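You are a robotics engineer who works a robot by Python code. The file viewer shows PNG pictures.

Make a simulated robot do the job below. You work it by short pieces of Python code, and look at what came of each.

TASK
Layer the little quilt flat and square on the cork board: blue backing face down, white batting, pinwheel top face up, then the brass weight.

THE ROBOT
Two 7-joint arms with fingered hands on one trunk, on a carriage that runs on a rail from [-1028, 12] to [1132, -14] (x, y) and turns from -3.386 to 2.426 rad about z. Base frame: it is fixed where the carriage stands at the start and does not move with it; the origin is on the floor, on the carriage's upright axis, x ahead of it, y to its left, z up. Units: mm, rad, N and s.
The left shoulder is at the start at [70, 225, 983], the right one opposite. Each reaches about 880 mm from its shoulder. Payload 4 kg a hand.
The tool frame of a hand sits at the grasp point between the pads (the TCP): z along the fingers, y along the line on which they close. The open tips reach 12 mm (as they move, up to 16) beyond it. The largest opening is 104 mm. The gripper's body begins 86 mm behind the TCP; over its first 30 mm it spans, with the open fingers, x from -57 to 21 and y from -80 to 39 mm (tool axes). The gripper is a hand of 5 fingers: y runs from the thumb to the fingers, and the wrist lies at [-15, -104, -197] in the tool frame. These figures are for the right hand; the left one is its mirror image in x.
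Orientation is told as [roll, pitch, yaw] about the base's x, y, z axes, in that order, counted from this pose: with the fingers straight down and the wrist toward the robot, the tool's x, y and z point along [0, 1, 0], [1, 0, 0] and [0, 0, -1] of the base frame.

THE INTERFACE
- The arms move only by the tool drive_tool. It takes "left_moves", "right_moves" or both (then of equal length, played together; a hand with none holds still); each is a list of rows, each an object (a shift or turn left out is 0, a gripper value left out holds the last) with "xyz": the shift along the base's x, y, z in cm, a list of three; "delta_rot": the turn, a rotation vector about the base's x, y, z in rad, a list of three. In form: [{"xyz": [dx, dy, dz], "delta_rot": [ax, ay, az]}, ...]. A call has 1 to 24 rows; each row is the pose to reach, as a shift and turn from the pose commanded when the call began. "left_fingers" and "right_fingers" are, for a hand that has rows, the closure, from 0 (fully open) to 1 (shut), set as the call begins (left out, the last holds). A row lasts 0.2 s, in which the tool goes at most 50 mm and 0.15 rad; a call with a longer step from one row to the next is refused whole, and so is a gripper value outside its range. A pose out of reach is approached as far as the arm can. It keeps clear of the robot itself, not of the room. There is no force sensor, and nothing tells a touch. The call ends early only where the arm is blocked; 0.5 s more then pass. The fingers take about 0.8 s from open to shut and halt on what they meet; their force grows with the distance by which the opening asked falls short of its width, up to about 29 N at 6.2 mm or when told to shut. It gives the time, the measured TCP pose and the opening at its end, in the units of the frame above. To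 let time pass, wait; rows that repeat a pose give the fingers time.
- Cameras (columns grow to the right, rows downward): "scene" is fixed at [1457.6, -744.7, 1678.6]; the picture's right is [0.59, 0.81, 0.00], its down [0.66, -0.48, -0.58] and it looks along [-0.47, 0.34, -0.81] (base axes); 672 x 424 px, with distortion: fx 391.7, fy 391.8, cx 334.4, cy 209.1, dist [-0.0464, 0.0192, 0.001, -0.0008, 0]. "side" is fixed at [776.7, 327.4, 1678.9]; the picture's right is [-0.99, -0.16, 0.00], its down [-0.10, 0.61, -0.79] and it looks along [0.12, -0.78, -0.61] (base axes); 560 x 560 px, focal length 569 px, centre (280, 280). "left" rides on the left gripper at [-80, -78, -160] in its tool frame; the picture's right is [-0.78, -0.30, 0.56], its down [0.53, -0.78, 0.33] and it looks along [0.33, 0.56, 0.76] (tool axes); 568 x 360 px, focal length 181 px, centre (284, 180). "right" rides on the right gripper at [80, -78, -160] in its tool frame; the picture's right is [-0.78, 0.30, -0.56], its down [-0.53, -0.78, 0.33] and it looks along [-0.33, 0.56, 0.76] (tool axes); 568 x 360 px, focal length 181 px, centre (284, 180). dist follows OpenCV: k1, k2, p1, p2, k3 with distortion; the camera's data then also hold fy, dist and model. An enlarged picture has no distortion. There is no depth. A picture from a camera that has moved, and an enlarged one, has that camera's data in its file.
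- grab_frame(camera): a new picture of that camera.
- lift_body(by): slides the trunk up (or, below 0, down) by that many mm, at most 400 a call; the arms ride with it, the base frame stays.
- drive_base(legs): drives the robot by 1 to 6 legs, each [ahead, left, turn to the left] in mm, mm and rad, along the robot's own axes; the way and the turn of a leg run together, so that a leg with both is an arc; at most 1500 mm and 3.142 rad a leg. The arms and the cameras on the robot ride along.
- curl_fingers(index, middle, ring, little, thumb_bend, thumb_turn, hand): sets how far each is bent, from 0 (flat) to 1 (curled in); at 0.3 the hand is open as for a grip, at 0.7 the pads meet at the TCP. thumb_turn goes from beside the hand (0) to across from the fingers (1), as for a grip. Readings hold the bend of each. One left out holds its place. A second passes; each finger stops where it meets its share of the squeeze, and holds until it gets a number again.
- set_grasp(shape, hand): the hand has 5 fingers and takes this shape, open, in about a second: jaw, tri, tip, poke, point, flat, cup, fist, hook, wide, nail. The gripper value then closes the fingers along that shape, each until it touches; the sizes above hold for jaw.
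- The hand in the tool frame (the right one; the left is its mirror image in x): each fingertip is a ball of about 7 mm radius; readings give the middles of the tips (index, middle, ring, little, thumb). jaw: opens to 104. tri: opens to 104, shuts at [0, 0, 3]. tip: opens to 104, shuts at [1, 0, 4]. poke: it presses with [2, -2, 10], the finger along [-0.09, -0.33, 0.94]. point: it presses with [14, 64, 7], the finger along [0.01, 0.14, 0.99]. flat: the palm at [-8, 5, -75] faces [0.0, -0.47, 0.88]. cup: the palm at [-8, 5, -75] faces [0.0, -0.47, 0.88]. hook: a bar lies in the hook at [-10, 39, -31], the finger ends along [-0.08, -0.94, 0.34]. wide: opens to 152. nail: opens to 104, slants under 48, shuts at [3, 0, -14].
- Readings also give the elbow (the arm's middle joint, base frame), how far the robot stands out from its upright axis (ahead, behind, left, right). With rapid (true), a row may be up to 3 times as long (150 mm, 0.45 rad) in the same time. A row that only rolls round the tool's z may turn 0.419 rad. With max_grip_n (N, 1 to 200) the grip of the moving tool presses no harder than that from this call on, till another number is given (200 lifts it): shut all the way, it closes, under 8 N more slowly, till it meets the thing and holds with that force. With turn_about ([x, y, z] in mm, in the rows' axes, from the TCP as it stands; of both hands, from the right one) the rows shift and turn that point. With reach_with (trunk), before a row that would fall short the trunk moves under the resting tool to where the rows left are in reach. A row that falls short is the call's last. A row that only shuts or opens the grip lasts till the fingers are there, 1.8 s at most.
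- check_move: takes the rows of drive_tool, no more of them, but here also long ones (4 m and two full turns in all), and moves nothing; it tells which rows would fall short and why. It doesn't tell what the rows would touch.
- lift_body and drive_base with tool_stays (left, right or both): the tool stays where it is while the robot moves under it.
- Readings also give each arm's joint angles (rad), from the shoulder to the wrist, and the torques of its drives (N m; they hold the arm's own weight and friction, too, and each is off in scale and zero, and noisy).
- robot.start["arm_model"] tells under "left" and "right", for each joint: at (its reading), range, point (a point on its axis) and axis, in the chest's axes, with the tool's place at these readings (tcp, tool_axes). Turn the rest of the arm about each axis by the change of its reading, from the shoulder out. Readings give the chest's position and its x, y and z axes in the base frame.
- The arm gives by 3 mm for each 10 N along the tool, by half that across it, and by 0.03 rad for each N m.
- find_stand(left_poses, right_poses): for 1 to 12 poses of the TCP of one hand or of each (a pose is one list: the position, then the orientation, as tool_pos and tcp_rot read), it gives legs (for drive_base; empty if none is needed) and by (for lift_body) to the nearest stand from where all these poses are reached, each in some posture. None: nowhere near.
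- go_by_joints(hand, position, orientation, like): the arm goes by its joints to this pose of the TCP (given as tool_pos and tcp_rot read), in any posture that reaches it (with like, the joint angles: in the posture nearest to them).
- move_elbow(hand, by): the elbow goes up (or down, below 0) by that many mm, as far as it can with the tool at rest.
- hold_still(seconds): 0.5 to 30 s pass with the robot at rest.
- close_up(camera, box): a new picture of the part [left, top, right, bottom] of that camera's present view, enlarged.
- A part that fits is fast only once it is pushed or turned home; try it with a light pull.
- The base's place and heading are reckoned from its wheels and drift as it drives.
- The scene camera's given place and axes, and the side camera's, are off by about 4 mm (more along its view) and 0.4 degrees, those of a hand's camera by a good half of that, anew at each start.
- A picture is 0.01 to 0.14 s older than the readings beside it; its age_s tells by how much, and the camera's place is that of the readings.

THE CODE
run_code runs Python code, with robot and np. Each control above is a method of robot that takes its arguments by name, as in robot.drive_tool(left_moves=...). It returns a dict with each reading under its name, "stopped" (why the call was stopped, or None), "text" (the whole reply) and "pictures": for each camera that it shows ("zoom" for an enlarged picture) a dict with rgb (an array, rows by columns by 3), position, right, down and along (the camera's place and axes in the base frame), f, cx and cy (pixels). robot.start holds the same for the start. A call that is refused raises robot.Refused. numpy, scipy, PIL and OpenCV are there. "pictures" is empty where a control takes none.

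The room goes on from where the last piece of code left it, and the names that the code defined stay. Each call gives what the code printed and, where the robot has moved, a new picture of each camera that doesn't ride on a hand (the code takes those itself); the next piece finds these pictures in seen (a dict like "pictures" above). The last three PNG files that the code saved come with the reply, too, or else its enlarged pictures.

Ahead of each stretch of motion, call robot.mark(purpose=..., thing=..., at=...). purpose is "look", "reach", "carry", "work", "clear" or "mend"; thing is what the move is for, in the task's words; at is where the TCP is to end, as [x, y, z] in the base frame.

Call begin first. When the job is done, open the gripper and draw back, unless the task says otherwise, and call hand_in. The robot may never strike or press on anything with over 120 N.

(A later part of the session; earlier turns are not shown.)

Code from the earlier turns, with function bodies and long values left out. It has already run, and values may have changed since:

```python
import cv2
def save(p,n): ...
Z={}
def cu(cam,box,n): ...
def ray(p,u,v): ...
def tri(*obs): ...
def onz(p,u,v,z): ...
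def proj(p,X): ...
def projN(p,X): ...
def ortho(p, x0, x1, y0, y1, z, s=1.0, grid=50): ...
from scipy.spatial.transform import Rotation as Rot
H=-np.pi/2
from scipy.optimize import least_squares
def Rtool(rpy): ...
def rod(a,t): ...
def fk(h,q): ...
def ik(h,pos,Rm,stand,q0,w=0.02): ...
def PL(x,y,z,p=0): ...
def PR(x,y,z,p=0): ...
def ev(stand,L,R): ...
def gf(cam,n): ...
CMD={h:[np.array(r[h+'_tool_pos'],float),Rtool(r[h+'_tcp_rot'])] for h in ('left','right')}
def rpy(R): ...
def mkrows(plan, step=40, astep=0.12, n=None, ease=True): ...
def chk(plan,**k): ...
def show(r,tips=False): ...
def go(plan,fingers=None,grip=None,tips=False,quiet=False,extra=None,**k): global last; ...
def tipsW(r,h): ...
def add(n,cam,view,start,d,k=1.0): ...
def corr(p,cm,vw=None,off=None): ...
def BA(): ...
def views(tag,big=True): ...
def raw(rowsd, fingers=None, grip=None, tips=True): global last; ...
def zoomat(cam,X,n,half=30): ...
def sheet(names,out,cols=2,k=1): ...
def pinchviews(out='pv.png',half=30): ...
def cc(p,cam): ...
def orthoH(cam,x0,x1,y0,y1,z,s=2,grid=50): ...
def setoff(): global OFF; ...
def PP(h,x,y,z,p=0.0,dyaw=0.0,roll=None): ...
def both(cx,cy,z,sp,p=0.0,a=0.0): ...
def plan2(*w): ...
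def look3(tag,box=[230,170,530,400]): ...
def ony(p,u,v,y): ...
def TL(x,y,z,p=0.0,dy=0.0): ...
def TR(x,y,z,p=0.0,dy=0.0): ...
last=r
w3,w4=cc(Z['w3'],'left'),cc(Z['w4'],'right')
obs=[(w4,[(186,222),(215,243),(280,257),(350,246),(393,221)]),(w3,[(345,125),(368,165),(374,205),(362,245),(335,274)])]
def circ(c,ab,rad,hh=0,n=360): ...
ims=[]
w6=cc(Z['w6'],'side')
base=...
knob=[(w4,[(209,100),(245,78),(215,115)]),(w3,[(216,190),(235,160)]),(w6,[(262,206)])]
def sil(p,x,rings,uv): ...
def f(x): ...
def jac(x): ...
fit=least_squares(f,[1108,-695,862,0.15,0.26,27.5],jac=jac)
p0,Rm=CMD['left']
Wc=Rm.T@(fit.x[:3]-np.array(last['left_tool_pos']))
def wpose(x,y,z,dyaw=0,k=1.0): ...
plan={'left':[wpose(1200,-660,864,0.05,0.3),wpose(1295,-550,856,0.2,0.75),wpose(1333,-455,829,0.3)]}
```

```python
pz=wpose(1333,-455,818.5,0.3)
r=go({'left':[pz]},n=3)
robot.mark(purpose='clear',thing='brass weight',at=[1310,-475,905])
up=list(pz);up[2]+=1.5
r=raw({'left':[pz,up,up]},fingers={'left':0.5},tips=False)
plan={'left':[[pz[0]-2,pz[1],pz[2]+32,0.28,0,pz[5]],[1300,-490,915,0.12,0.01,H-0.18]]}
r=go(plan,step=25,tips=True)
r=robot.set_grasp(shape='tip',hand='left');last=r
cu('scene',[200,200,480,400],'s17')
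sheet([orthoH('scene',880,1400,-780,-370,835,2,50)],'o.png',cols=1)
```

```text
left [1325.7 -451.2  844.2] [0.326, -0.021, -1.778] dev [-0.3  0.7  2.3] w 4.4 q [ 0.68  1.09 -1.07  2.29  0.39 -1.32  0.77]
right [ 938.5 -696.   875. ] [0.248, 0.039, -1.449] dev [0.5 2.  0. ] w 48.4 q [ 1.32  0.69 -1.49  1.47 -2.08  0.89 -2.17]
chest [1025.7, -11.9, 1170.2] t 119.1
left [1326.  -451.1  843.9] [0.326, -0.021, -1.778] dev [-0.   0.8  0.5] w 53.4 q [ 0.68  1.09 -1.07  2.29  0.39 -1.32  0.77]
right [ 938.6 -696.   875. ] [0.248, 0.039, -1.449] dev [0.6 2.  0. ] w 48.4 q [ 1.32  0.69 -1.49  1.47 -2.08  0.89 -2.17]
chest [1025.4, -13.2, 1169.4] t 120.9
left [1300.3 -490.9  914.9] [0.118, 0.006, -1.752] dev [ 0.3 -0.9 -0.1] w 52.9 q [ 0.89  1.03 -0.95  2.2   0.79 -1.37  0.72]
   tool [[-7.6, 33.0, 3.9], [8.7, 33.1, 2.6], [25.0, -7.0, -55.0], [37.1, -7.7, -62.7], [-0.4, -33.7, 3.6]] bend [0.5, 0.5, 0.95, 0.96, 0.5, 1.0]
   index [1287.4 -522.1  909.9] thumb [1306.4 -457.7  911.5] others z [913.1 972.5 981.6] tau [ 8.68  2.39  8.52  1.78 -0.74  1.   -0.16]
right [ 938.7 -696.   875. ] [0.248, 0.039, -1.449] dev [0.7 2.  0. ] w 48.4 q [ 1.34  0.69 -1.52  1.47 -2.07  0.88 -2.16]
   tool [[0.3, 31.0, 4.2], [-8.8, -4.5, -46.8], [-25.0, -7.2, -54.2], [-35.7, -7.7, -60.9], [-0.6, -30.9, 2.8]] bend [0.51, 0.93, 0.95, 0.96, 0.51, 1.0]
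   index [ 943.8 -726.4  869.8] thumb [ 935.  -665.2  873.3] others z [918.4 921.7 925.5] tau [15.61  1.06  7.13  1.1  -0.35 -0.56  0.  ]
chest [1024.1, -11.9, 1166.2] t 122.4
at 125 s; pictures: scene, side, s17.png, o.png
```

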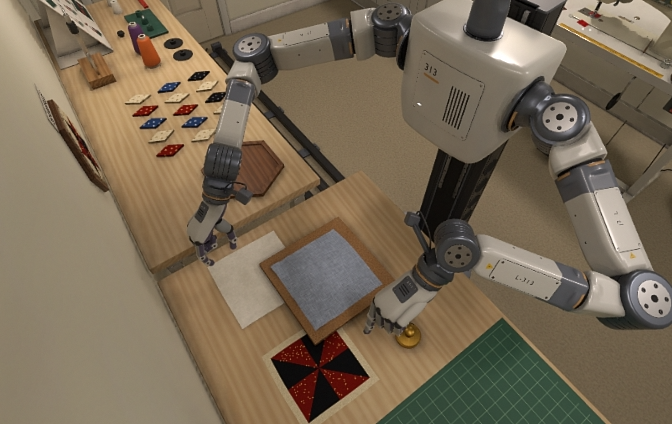

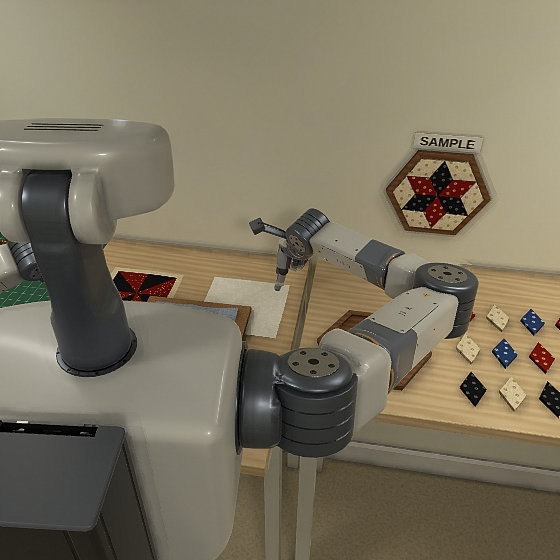

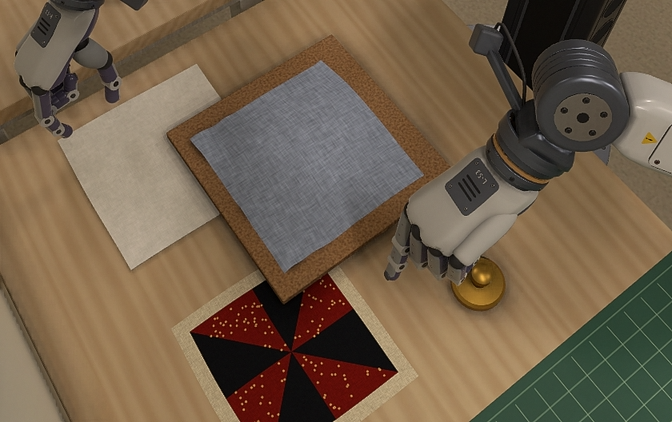

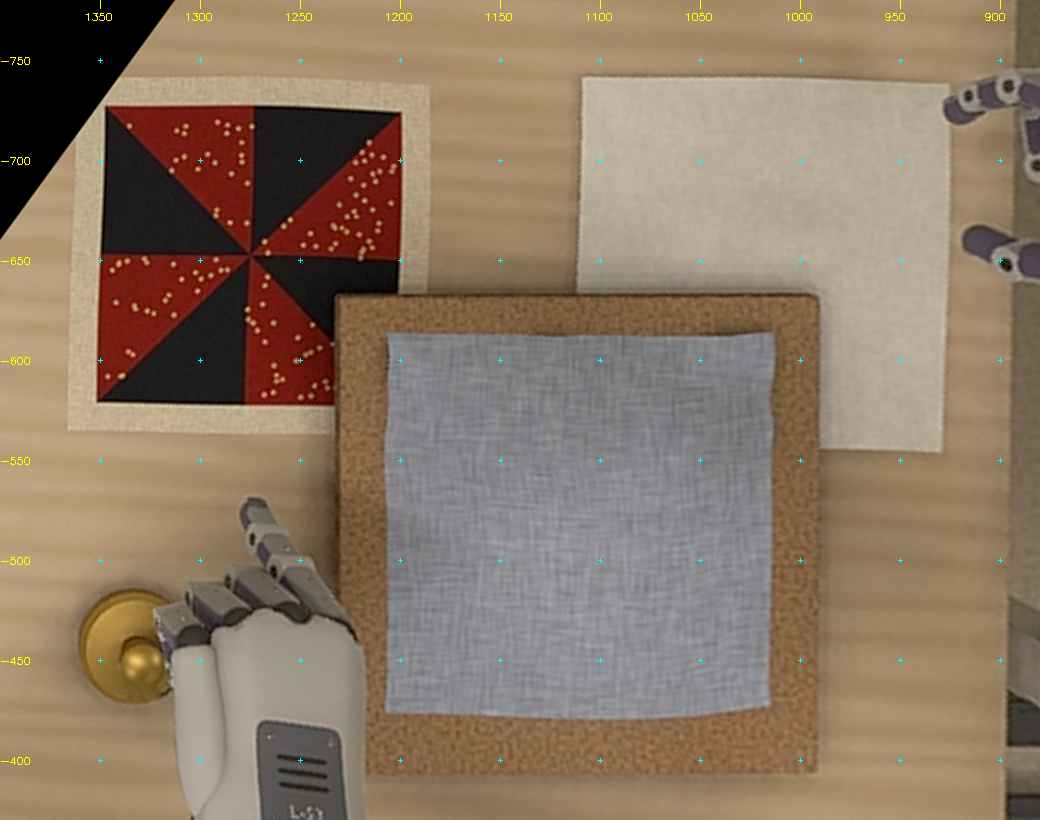

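```python
robot.mark(purpose='reach',thing='white batting',at=[1013,-702,832])
pb=0.06
plan={'left':[TL(1170,-630,905,0.04),TL(1097,-701,868,pb),TL(1094.5,-704,841,pb)],
      'right':[TR(937,-699,872,0.045),TR(934,-701,858,pb),TR(933,-702,841,pb)]}
c=chk(plan,step=30)
if 'every row is in reach' in c['text']:
    r=go(plan,step=30,fingers={'left':0.6,'right':0.6},tips=True)
    sheet([orthoH(c,890,1140,-770,-600,823,2.6,25) for c in('left','right')],'o.png')
    pinchviews(half=55)
```

```text
14 rows: every row is in reach
left fingertips at the last pose, as now bent (base frame): [[1086.0, -757.0, 835.0], [1114.0, -705.0, 885.0], [1132.0, -704.0, 889.0], [1145.0, -705.0, 893.0], [1101.0, -645.0, 843.0]]
right fingertips at the last pose, as now bent (base frame): [[938.0, -732.0, 834.0], [913.0, -702.0, 883.0], [895.0, -702.0, 887.0], [883.0, -702.0, 891.0], [930.0, -670.0, 839.0]]
left [1093.2 -703.   841.5] [-0.255, 0.062, -1.691] dev [-1.3  1.   0.5] w 42.7 q [ 1.05  0.21 -1.02  1.11  0.83 -1.06  0.61]
   tool [[0.2, 28.1, 3.7], [9.0, -4.2, -46.8], [25.0, -7.0, -55.0], [35.2, -7.9, -62.3], [0.2, -28.5, 3.1]] bend [0.54, 0.93, 0.95, 0.96, 0.54, 1.0]
   index [1089.1 -730.5  836.1] thumb [1096.  -674.5  840.2] others z [884.7 888.8 893.3] tau [16.39 -3.73  7.35  4.02 -0.29  1.14 -0.17]
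right [ 934.6 -702.2  841.5] [0.253, 0.058, -1.449] dev [ 1.6 -0.2  0.5] w 40.1 q [ 1.29  0.67 -1.53  1.39 -2.06  0.82 -2.2 ]
   tool [[-0.5, 27.1, 4.2], [-8.8, -4.5, -46.8], [-25.0, -7.2, -54.2], [-35.7, -8.7, -62.2], [-0.3, -28.9, 2.9]] bend [0.54, 0.93, 0.95, 0.96, 0.55, 1.0]
   index [ 938.4 -728.7  835.7] thumb [ 931.5 -673.3  840.3] others z [884.8 888.1 893.2] tau [16.02  1.3   6.74  1.38 -0.38 -0.53  0.04]
chest [1024.5, -12.3, 1167.5] t 128.4
at 128 s; pictures: scene, side, o.png, pv.png
```

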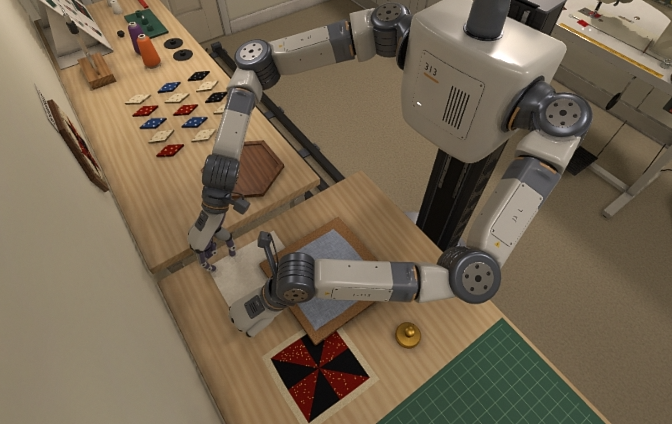

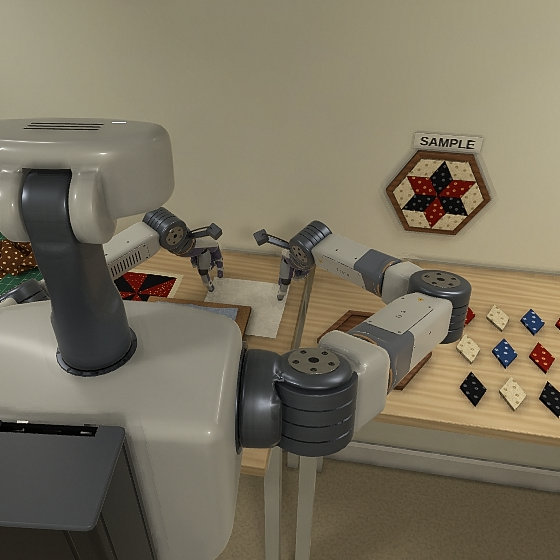

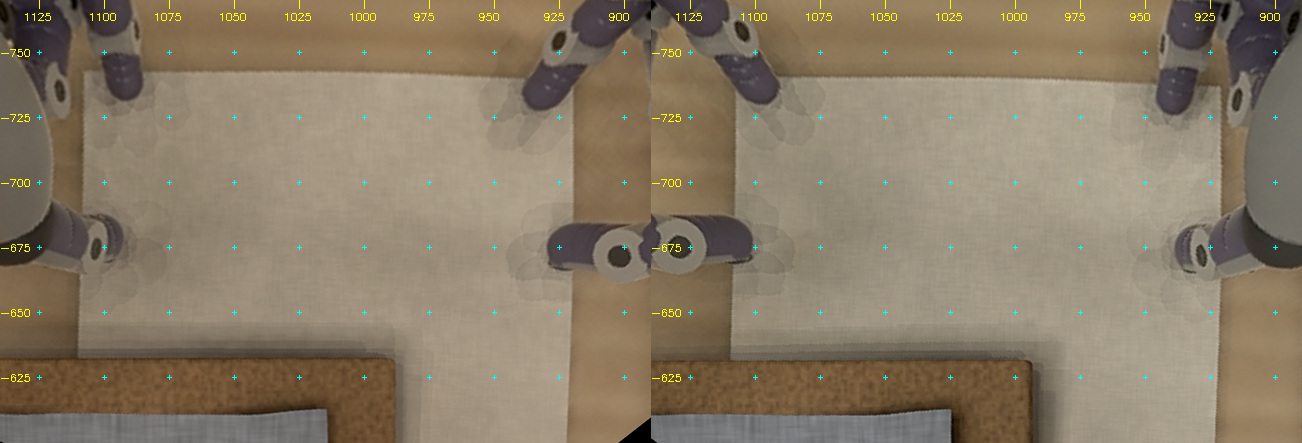

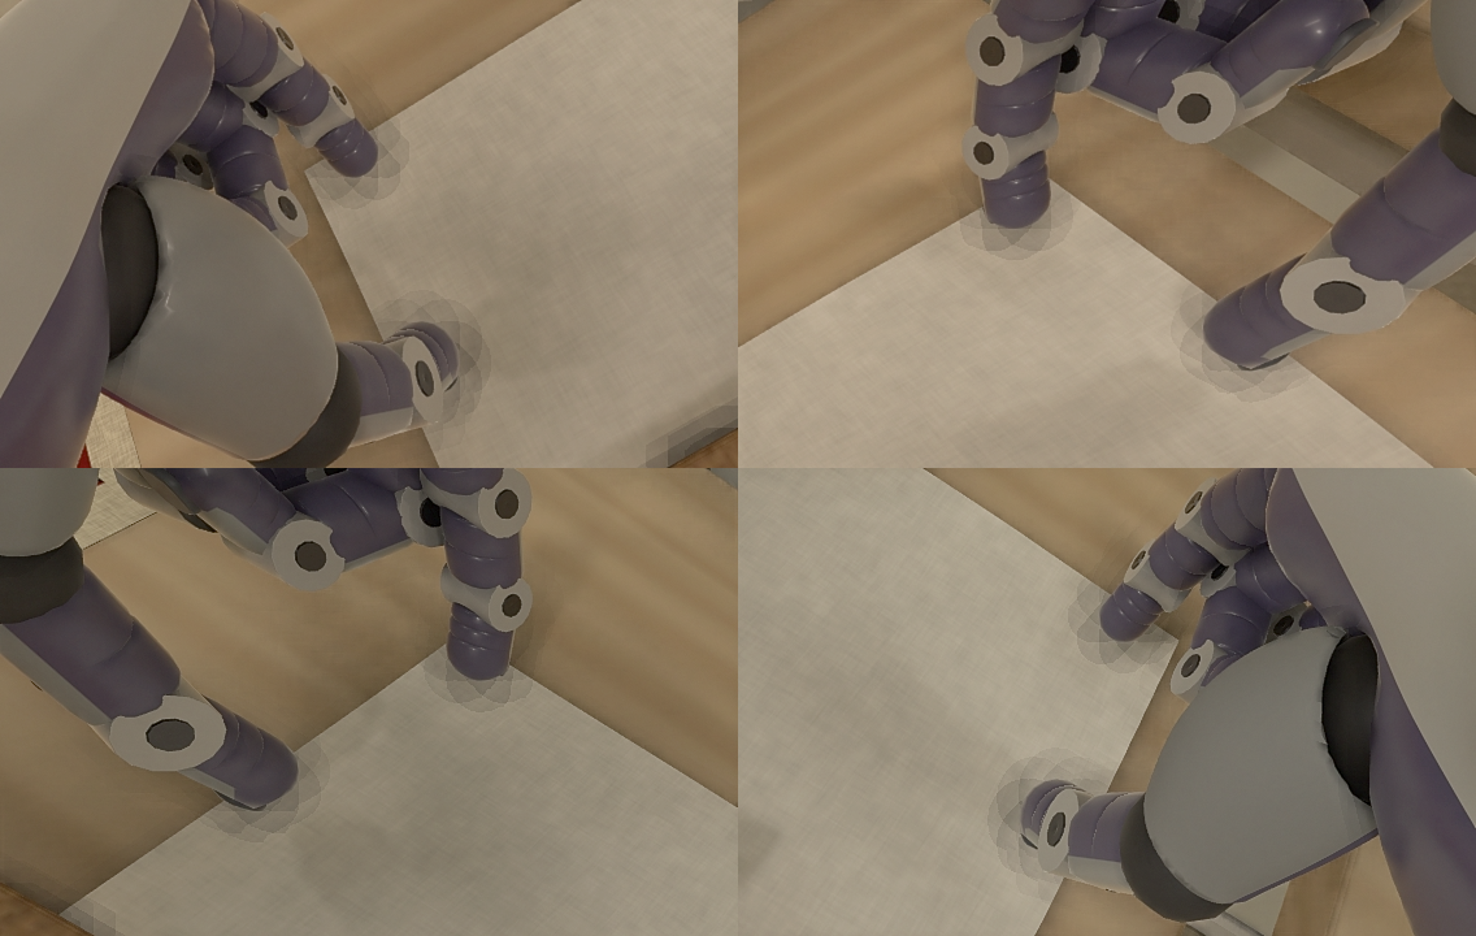

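```python
r=raw({'left':[TL(1094,-705,836,pb),TL(1094,-705.5,832.5,pb),TL(1094,-703,832.3,pb),TL(1094,-695,832.3,pb),TL(1094,-687.5,832.3,pb),TL(1094,-685,832.3,pb)],
       'right':[TR(934.5,-703,836,pb),TR(935,-703.5,832.7,pb),TR(935,-701,832.5,pb),TR(935,-693,832.5,pb),TR(935,-685.5,832.5,pb),TR(935,-683,832.5,pb)]})
pinchviews(half=55)
```

```text
left [1092.8 -684.7  835. ] [-0.254, 0.056, -1.689] dev [-1.2  0.3  2.7] w 42.6 q [ 1.02  0.26 -1.04  1.21  0.8  -1.06  0.67]
   tool [[0.2, 28.1, 3.7], [9.0, -4.2, -46.8], [25.0, -7.0, -55.0], [35.2, -7.9, -62.3], [0.2, -28.5, 3.1]] bend [0.53, 0.93, 0.95, 0.96, 0.53, 1.0]
   index [1088.8 -712.3  829.8] thumb [1095.6 -656.2  833.5] others z [878.2 882.3 886.8] tau [14.45 -2.88  6.61  2.74 -0.16  0.51 -0.29]
right [ 935.6 -681.7  834.4] [0.255, 0.048, -1.449] dev [0.6 1.3 1.9] w 41.9 q [ 1.27  0.7  -1.53  1.47 -2.13  0.82 -2.13]
   tool [[0.1, 27.8, 4.0], [-8.8, -4.5, -46.8], [-25.0, -7.2, -54.2], [-35.7, -8.7, -62.2], [-0.3, -28.9, 2.9]] bend [0.54, 0.93, 0.95, 0.96, 0.54, 1.0]
   index [ 940.  -708.9  829.2] thumb [ 932.5 -652.9  832.9] others z [877.6 880.8 885.9] tau [12.98  1.33  5.09  0.62 -0.07  0.16 -0.11]
chest [1024.9, -12.4, 1168.9] t 130.2
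at 130 s; pictures: scene, side, pv.png
```

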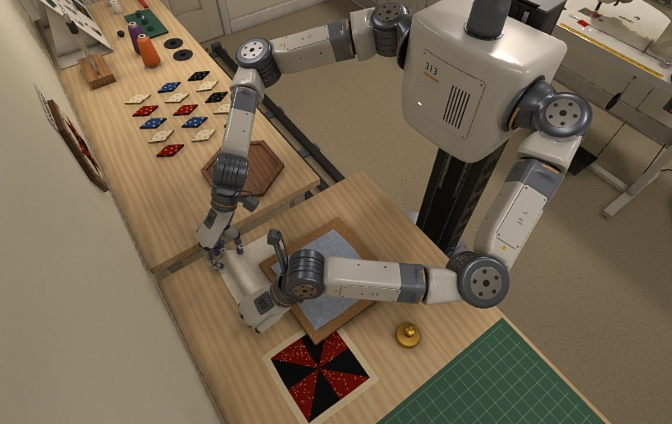

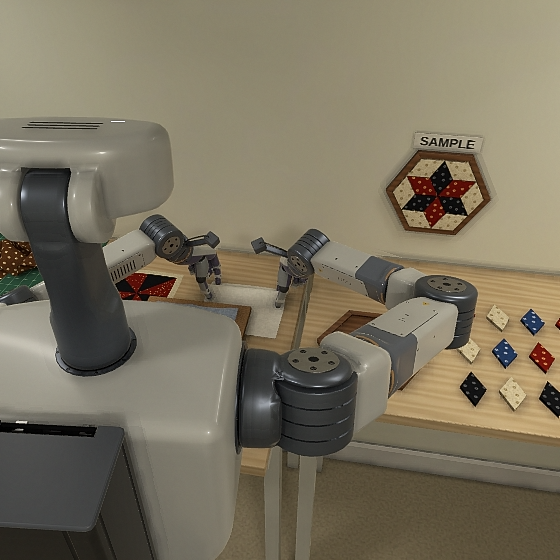

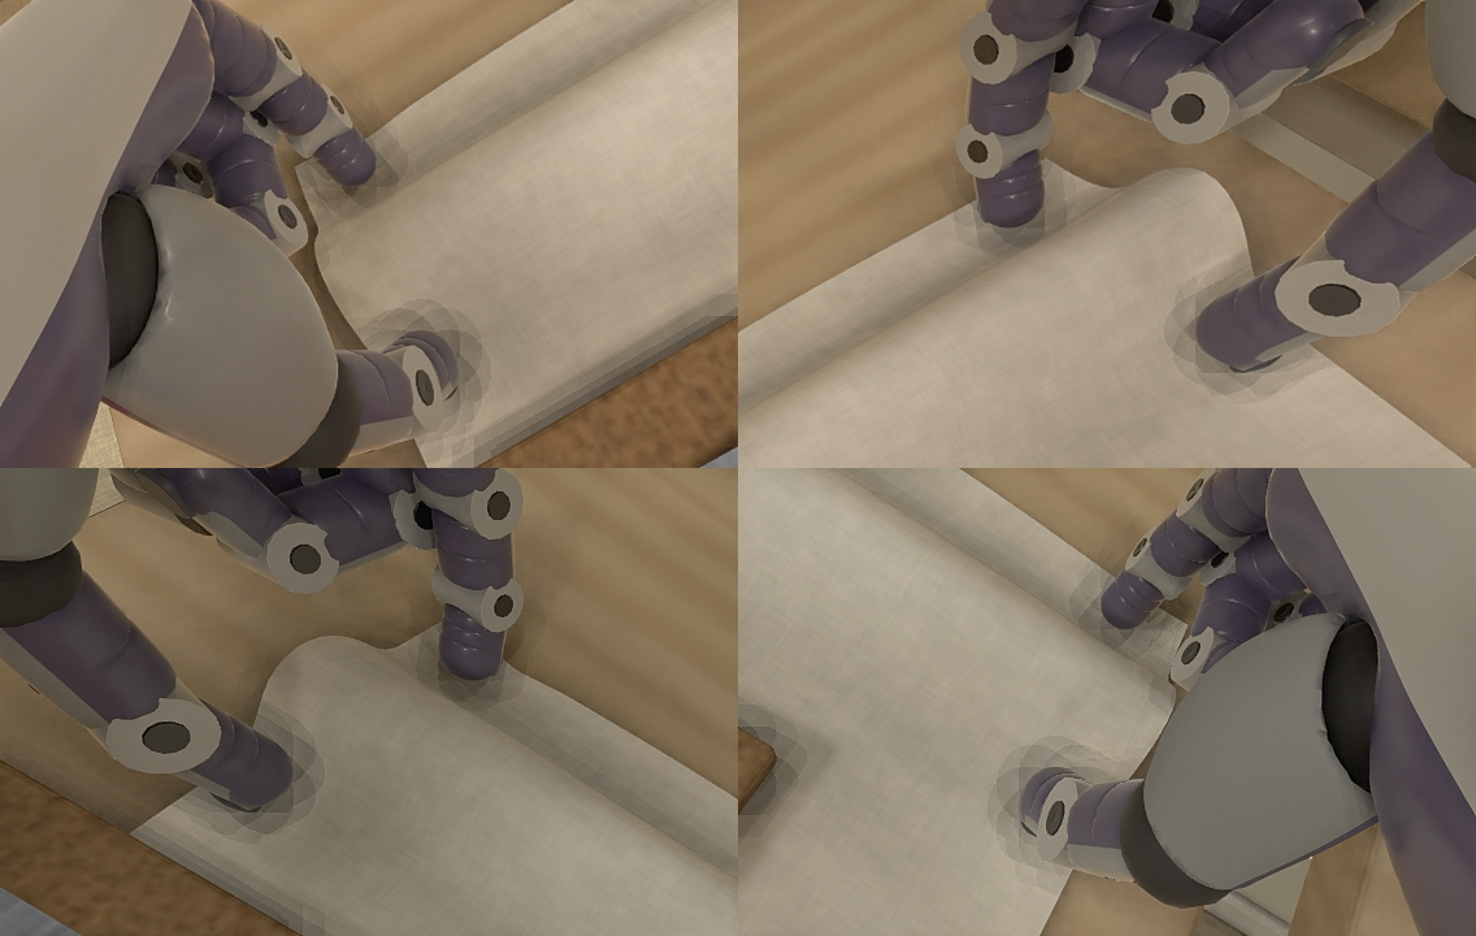

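```python
r=raw({'left':[TL(1094,-685,833.5,pb),TL(1094,-685,835,0.05)]+[TL(1094,-685,835.5,0.04)]*5,
       'right':[TR(935,-683,833.7,pb),TR(935,-683,835.2,0.05)]+[TR(935,-683,835.7,0.04)]*5},fingers={'left':1,'right':1},grip=10)
pinchviews(half=45)
```

```text
left [1092.2 -685.9  836.1] [-0.251, 0.043, -1.692] dev [-1.8 -0.9  0.6] w 0.0 q [ 1.01  0.26 -1.04  1.23  0.79 -1.06  0.68]
   tool [[-1.5, 6.3, 4.6], [9.0, -4.2, -46.8], [25.0, -7.0, -55.0], [35.2, -7.9, -62.3], [0.6, -11.1, 4.6]] bend [0.68, 0.93, 0.95, 0.96, 0.7, 1.0]
   index [1088.9 -691.7  831.7] thumb [1093.  -674.6  832. ] others z [879.3 883.4 888. ] tau [16.3  -4.05  7.74  3.63 -0.32  1.08 -0.22]
right [ 934.5 -683.2  835.3] [0.251, 0.039, -1.449] dev [-0.5 -0.2 -0.4] w 0.0 q [ 1.26  0.71 -1.53  1.49 -2.15  0.82 -2.11]
   tool [[2.8, 4.4, 4.0], [-8.7, -2.9, -48.8], [-24.4, -7.2, -56.6], [-36.2, -8.2, -64.1], [-1.6, -11.0, 4.1]] bend [0.69, 0.94, 0.96, 0.97, 0.7, 1.0]
   index [ 938.7 -687.   832. ] thumb [ 932.6 -672.2  831.4] others z [880.5 884.3 888.7] tau [15.68  1.46  6.64  1.07 -0.46 -0.33 -0.03]
chest [1025.1, -12.5, 1169.2] t 132.1
at 133 s; pictures: scene, side, pv.png
```

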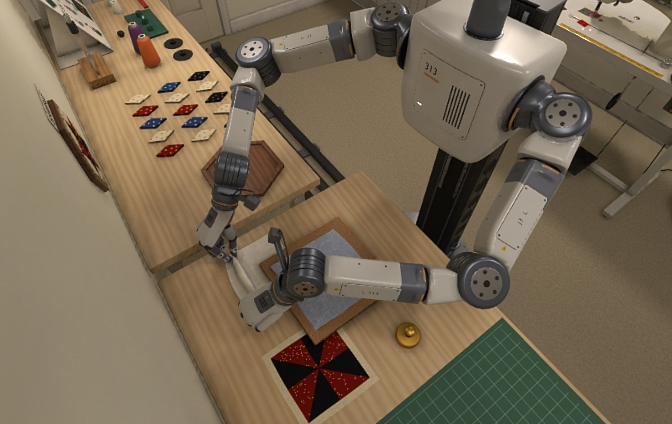

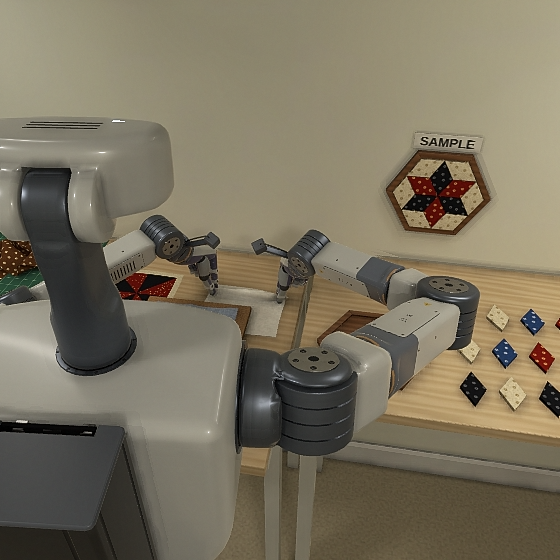

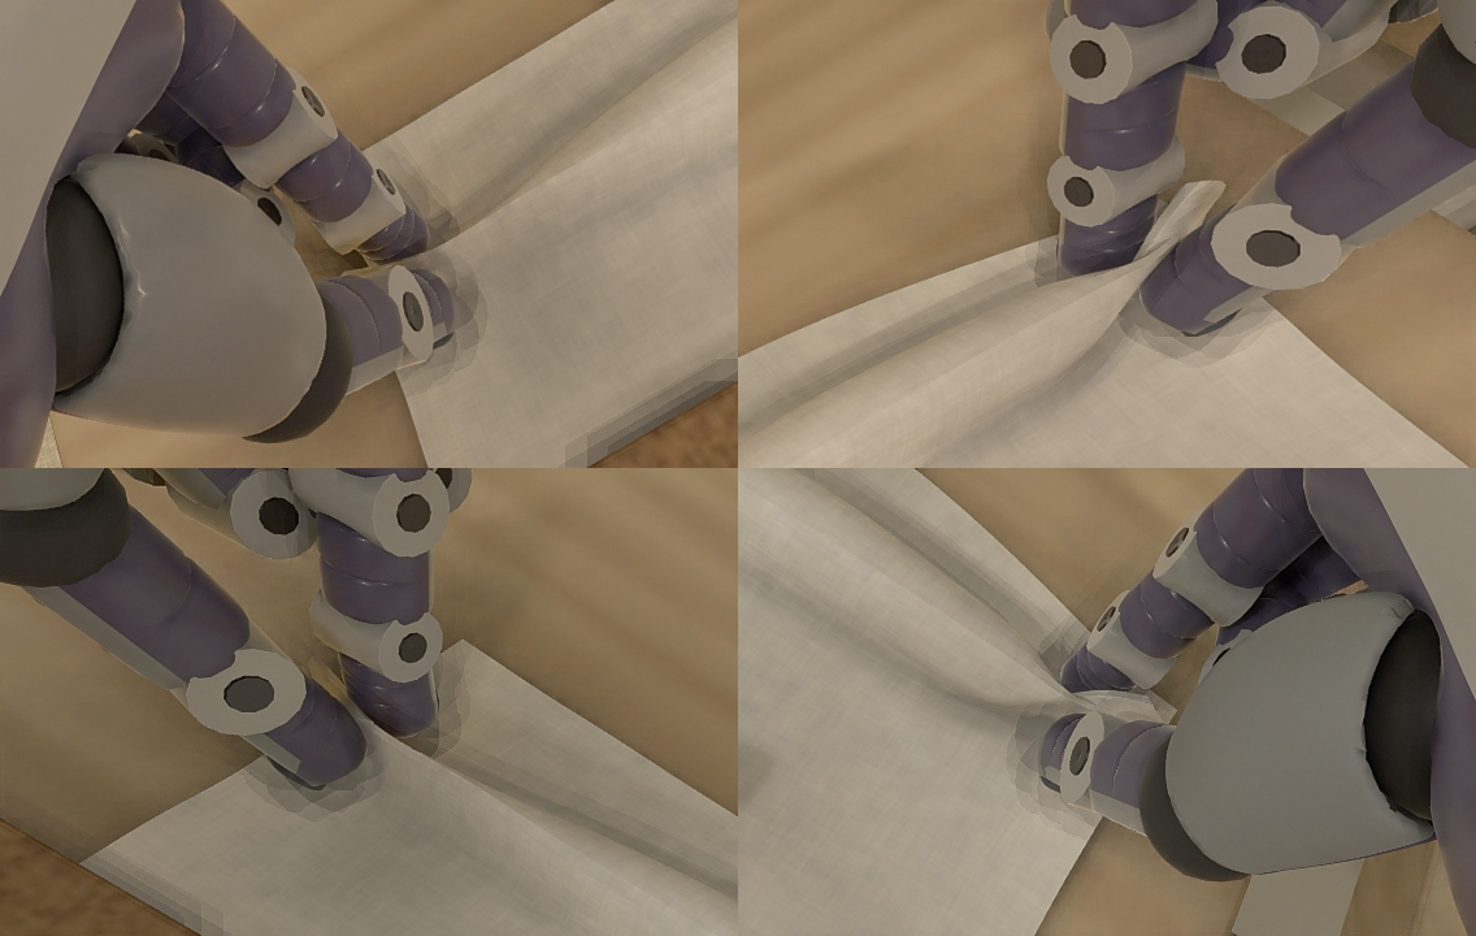

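```python
zoomat('right',[1092,-683,832],'p1',30);zoomat('left',[1092,-683,832],'p2',30);zoomat('side',[1075,-683,832],'p3',47);zoomat('scene',[1060,-683,832],'p4',35)
sheet(['p1','p2','p3','p4'],'v.png',k=1.2)
```

```text
at 133 s; pictures: p3.png, p4.png, v.png
```

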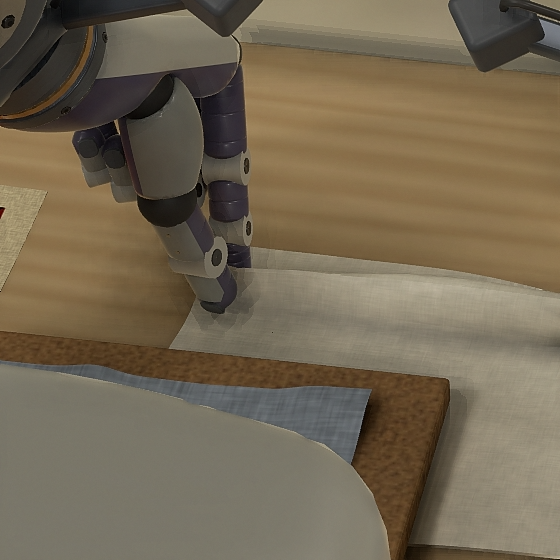

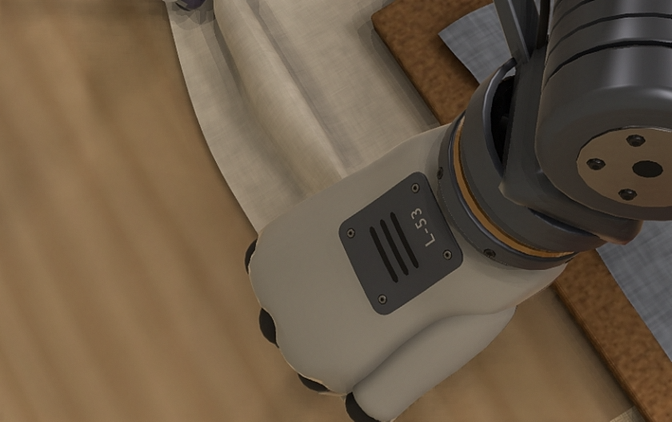

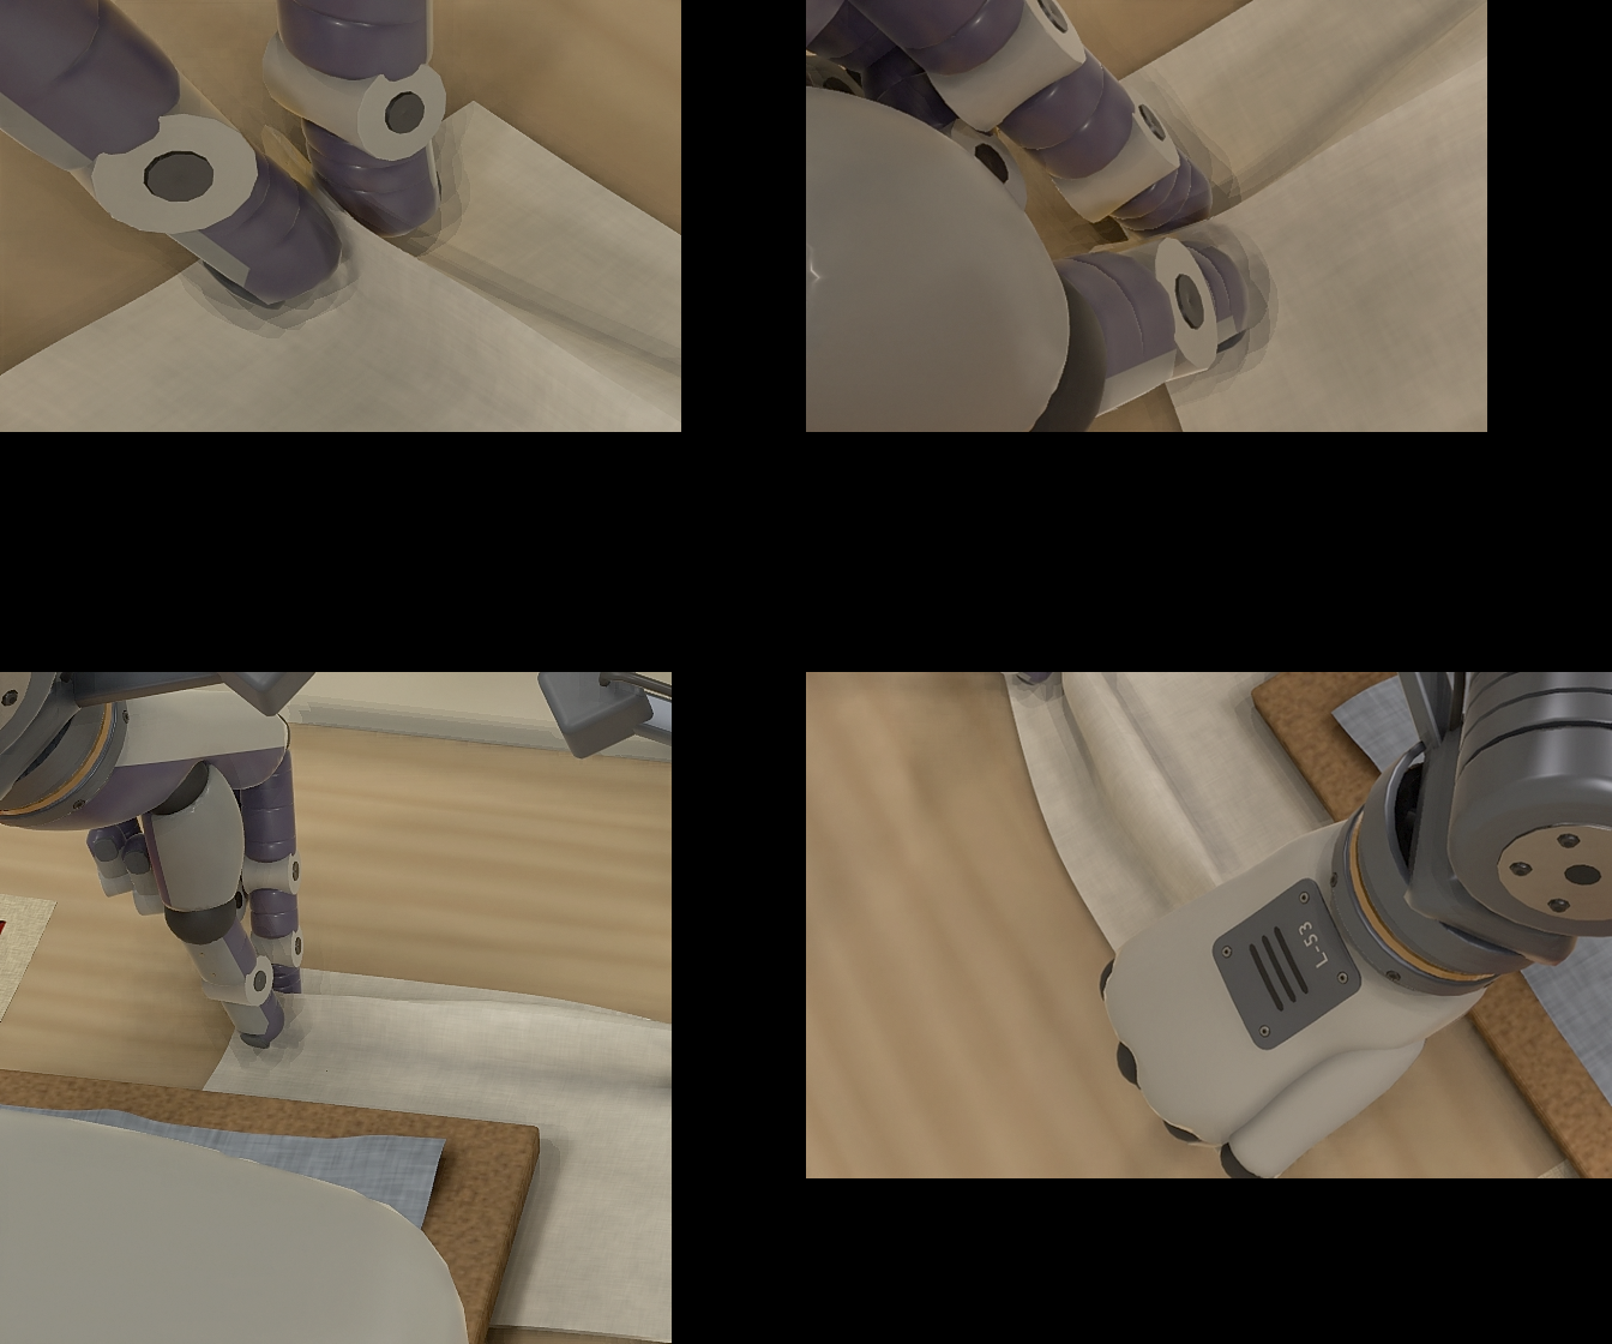

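```python
setoff();BIAS={'left':np.array([-1.2,0,0.7]),'right':np.array([0.3,0.3,-0.2])}
robot.mark(purpose='carry',thing='white batting',at=[1112,-555,850])
plan=plan2(both(1013.3,-673,855,154,0.05,-0.015),both(1013.3,-660,890,153,0.08,0))
c=chk(plan,step=14)
r=go(plan,step=14,tips=True)
pinchviews(half=50);cu('side',[150,230,310,360],'s18')
```

```text
6 rows: every row is in reach
left fingertips at the last pose, as now bent (base frame): [[1089.0, -665.0, 891.0], [1113.0, -665.0, 941.0], [1130.0, -664.0, 945.0], [1143.0, -665.0, 949.0], [1092.0, -650.0, 891.0]]
right fingertips at the last pose, as now bent (base frame): [[939.0, -667.0, 889.0], [914.0, -667.0, 943.0], [896.0, -666.0, 947.0], [884.0, -667.0, 950.0], [934.0, -652.0, 889.0]]
left [1091.5 -663.6  895.2] [-0.251, 0.078, -1.696] dev [-0.7 -0.7  1.8] w 0.0 q [ 1.07  0.3  -1.01  1.37  0.83 -1.23  0.74]
   tool [[-2.8, 3.8, 3.9], [9.4, -2.5, -59.0], [25.2, -4.9, -64.6], [36.5, -6.7, -70.2], [-0.1, -10.4, 3.5]] bend [0.68, 1.0, 1.0, 1.0, 0.7, 1.0]
   index [1087.4 -666.7  891.8] thumb [1091.9 -652.9  892.7] others z [950.  951.7 954.5] tau [16.56 -3.86  8.29  3.03 -0.39  1.1  -0.26]
right [ 937.3 -663.1  893.9] [0.25, 0.08, -1.452] dev [1.9 1.  0.2] w 0.0 q [ 1.36  0.76 -1.5   1.6  -2.05  0.96 -2.12]
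   tool [[2.8, 4.4, 4.0], [-8.9, -2.5, -58.7], [-25.3, -4.0, -64.5], [-36.7, -5.6, -70.1], [-1.6, -11.0, 4.1]] bend [0.69, 1.0, 1.0, 1.0, 0.7, 1.0]
   index [ 941.5 -666.8  890.4] thumb [ 935.4 -651.9  890.4] others z [948.6 950.3 953. ] tau [15.89  1.09  7.33  0.9  -0.37 -0.35 -0.02]
chest [1025.0, -12.8, 1169.2] t 134.5
at 140 s; pictures: scene, side, pv.png, s18.png
```

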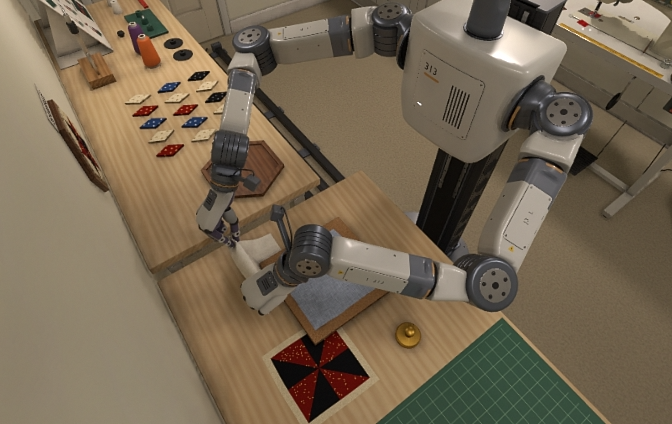

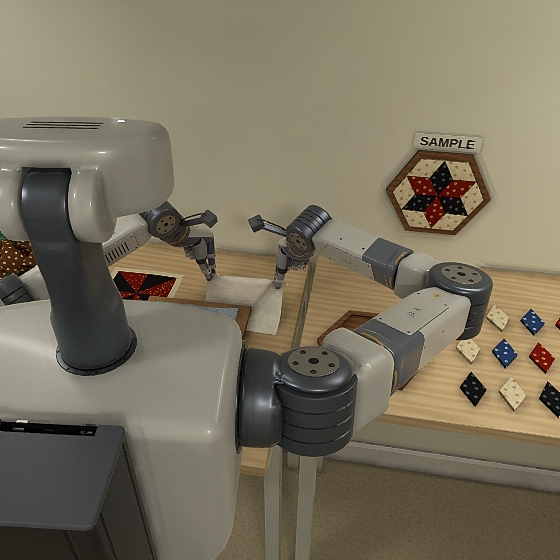

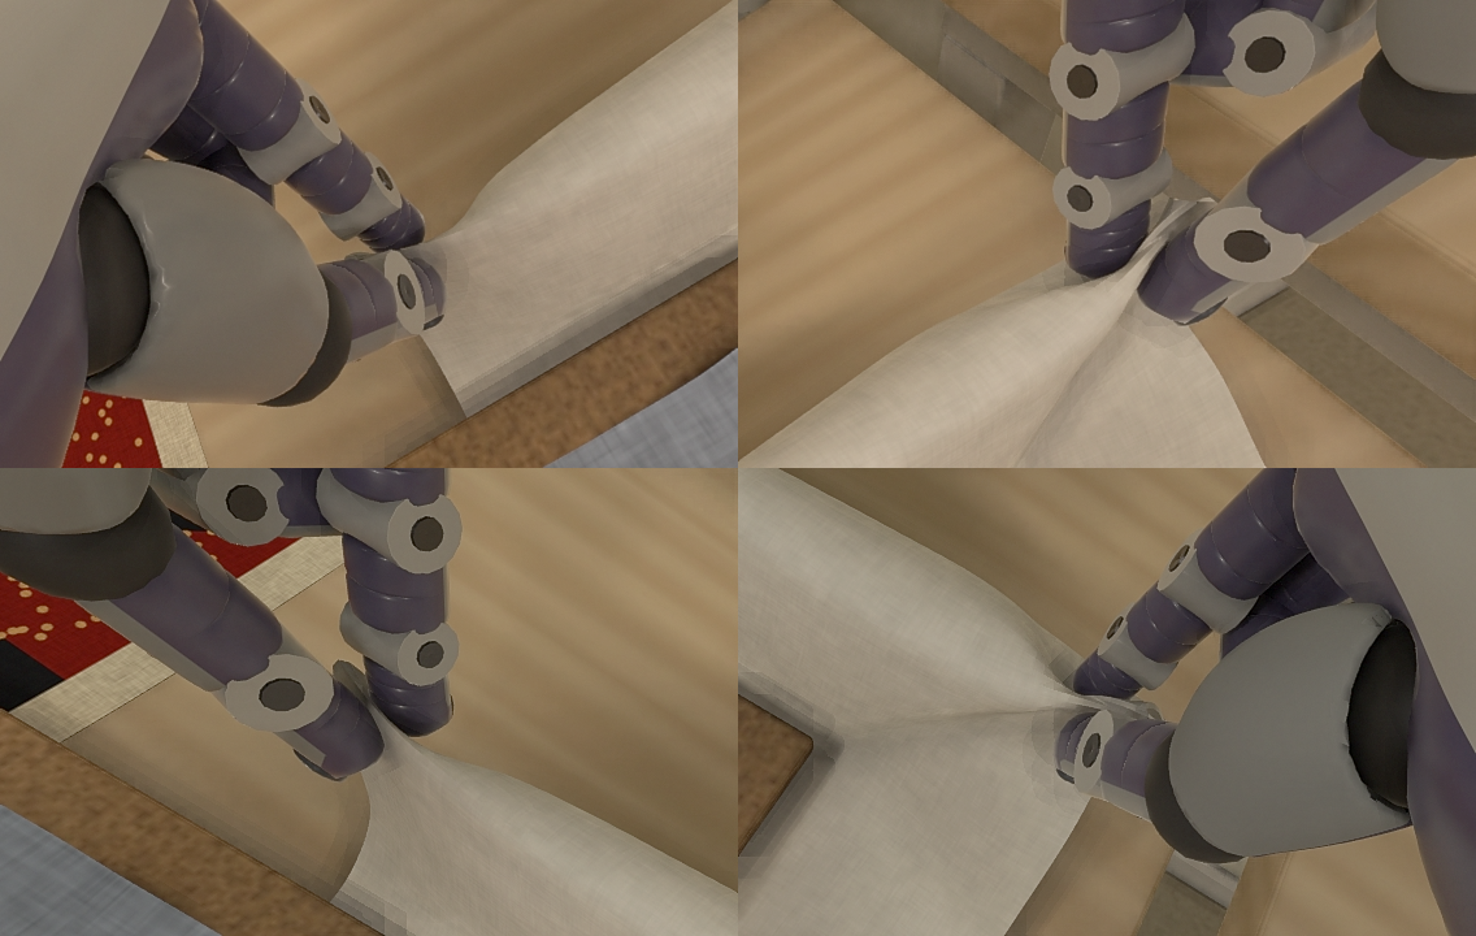

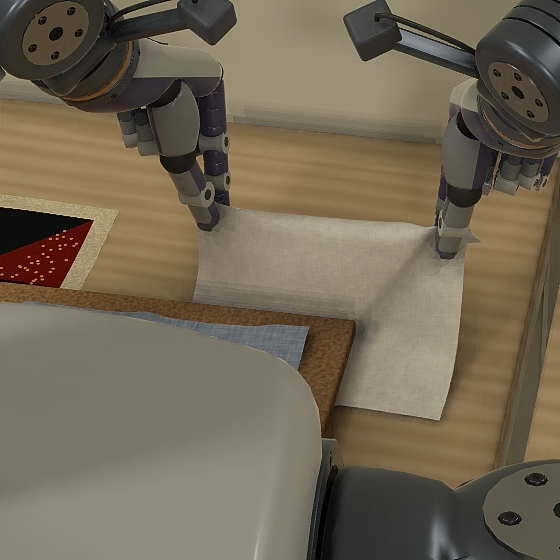

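```python
plan=plan2(both(1013.3,-656,935,153,0.12,0),both(1016,-652,992,153,0.18,0))
c=chk(plan,step=17)
if 'every row is in reach' in c['text']:
    r=go(plan,step=17,tips=True)
    cu('side',[150,210,310,360],'s19');look3('19',[170,170,400,350])
```

```text
8 rows: every row is in reach
left fingertips at the last pose, as now bent (base frame): [[1090.0, -658.0, 992.0], [1117.0, -666.0, 1050.0], [1134.0, -665.0, 1053.0], [1147.0, -666.0, 1055.0], [1095.0, -645.0, 994.0]]
right fingertips at the last pose, as now bent (base frame): [[942.0, -658.0, 990.0], [916.0, -666.0, 1049.0], [899.0, -667.0, 1051.0], [886.0, -667.0, 1053.0], [937.0, -644.0, 992.0]]
left [1093.6 -655.2  995.6] [-0.253, 0.179, -1.69] dev [-1.3  0.1  0.5] w 0.0 q [ 1.25  0.26 -0.95  1.34  0.99 -1.48  0.74]
   tool [[-2.8, 3.8, 3.9], [9.4, -2.5, -59.0], [25.0, -4.0, -64.9], [36.5, -6.7, -70.2], [-0.1, -10.4, 3.5]] bend [0.68, 1.0, 1.0, 1.0, 0.7, 1.0]
   index [1089.6 -657.9  991.9] thumb [1093.9 -644.3  994.1] others z [1049.9 1052.  1054.7] tau [17.29 -3.86  8.26  2.92 -0.2   0.93 -0.16]
right [ 938.6 -654.8  993.4] [0.251, 0.179, -1.451] dev [ 0.5  1.6 -1.9] w 0.0 q [ 1.52  0.73 -1.42  1.58 -1.81  1.21 -2.19]
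   tool [[1.8, 2.8, 3.9], [-8.9, -2.5, -58.7], [-25.3, -4.0, -64.5], [-36.7, -5.6, -70.1], [-1.6, -11.0, 4.1]] bend [0.7, 1.0, 1.0, 1.0, 0.7, 1.0]
   index [ 941.6 -656.6  989.6] thumb [ 936.7 -643.3  991.1] others z [1047.6 1049.4 1052.2] tau [15.8  -0.42  7.2   0.05 -0.23 -0.33 -0.07]
chest [1024.1, -12.9, 1170.2] t 144.9
at 147 s; pictures: scene, side, s19.png, v.png
```

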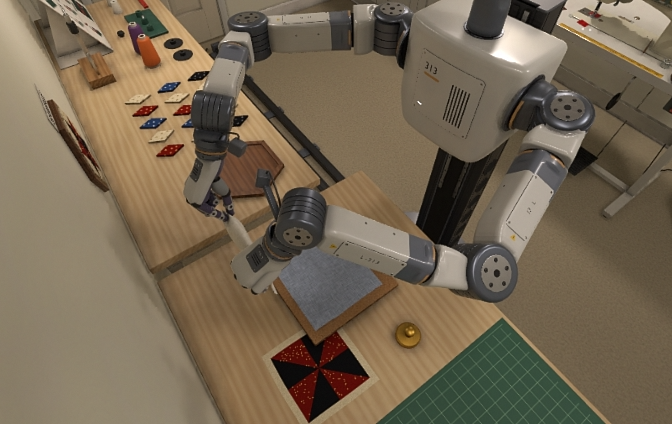

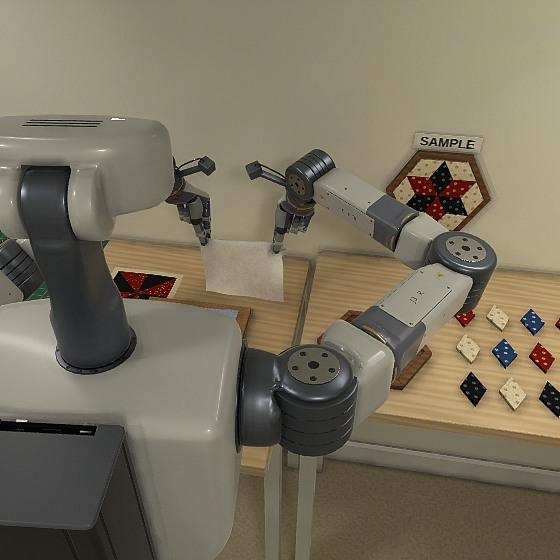

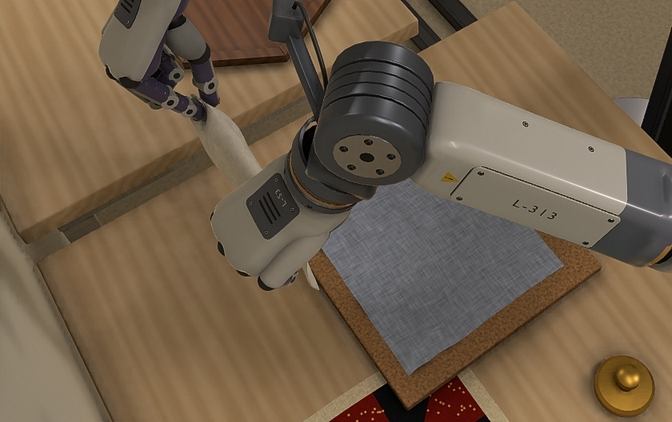

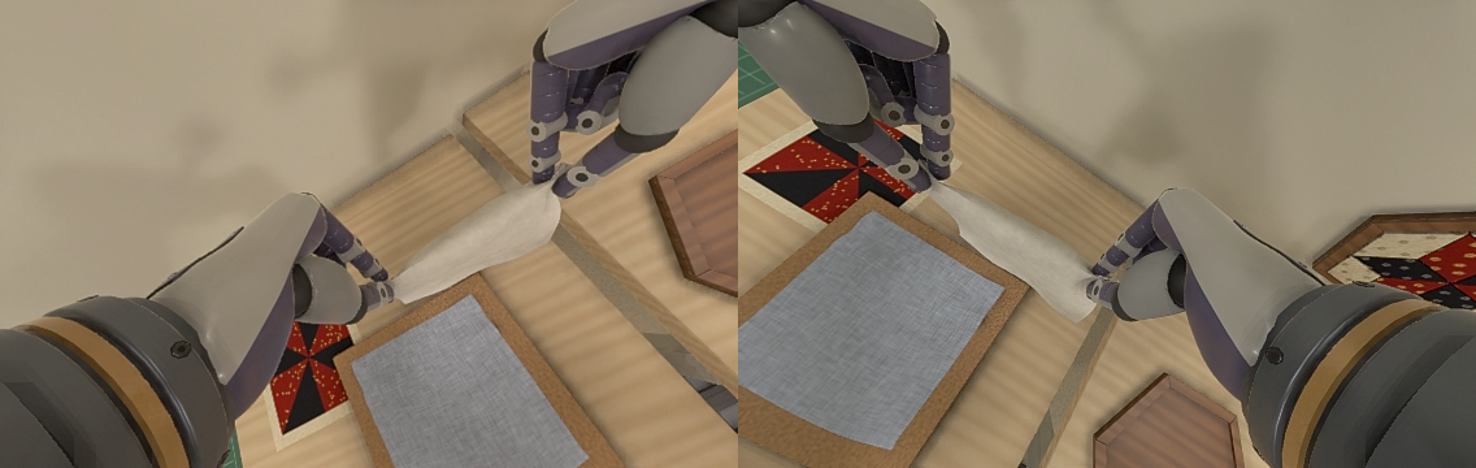

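```python
cu('side',[185,210,305,330],'s20');cu('left',[270,120,450,260],'l20');cu('right',[120,120,310,270],'r20')
sheet(['l20','r20'],'v.png',k=1.3)
sheet([orthoH(c,970,1250,-650,-370,833,2.3,25) for c in('left','right','scene')],'o.png',cols=3,k=0.8)
```

```text
at 154 s; pictures: r20.png, v.png, o.png
```

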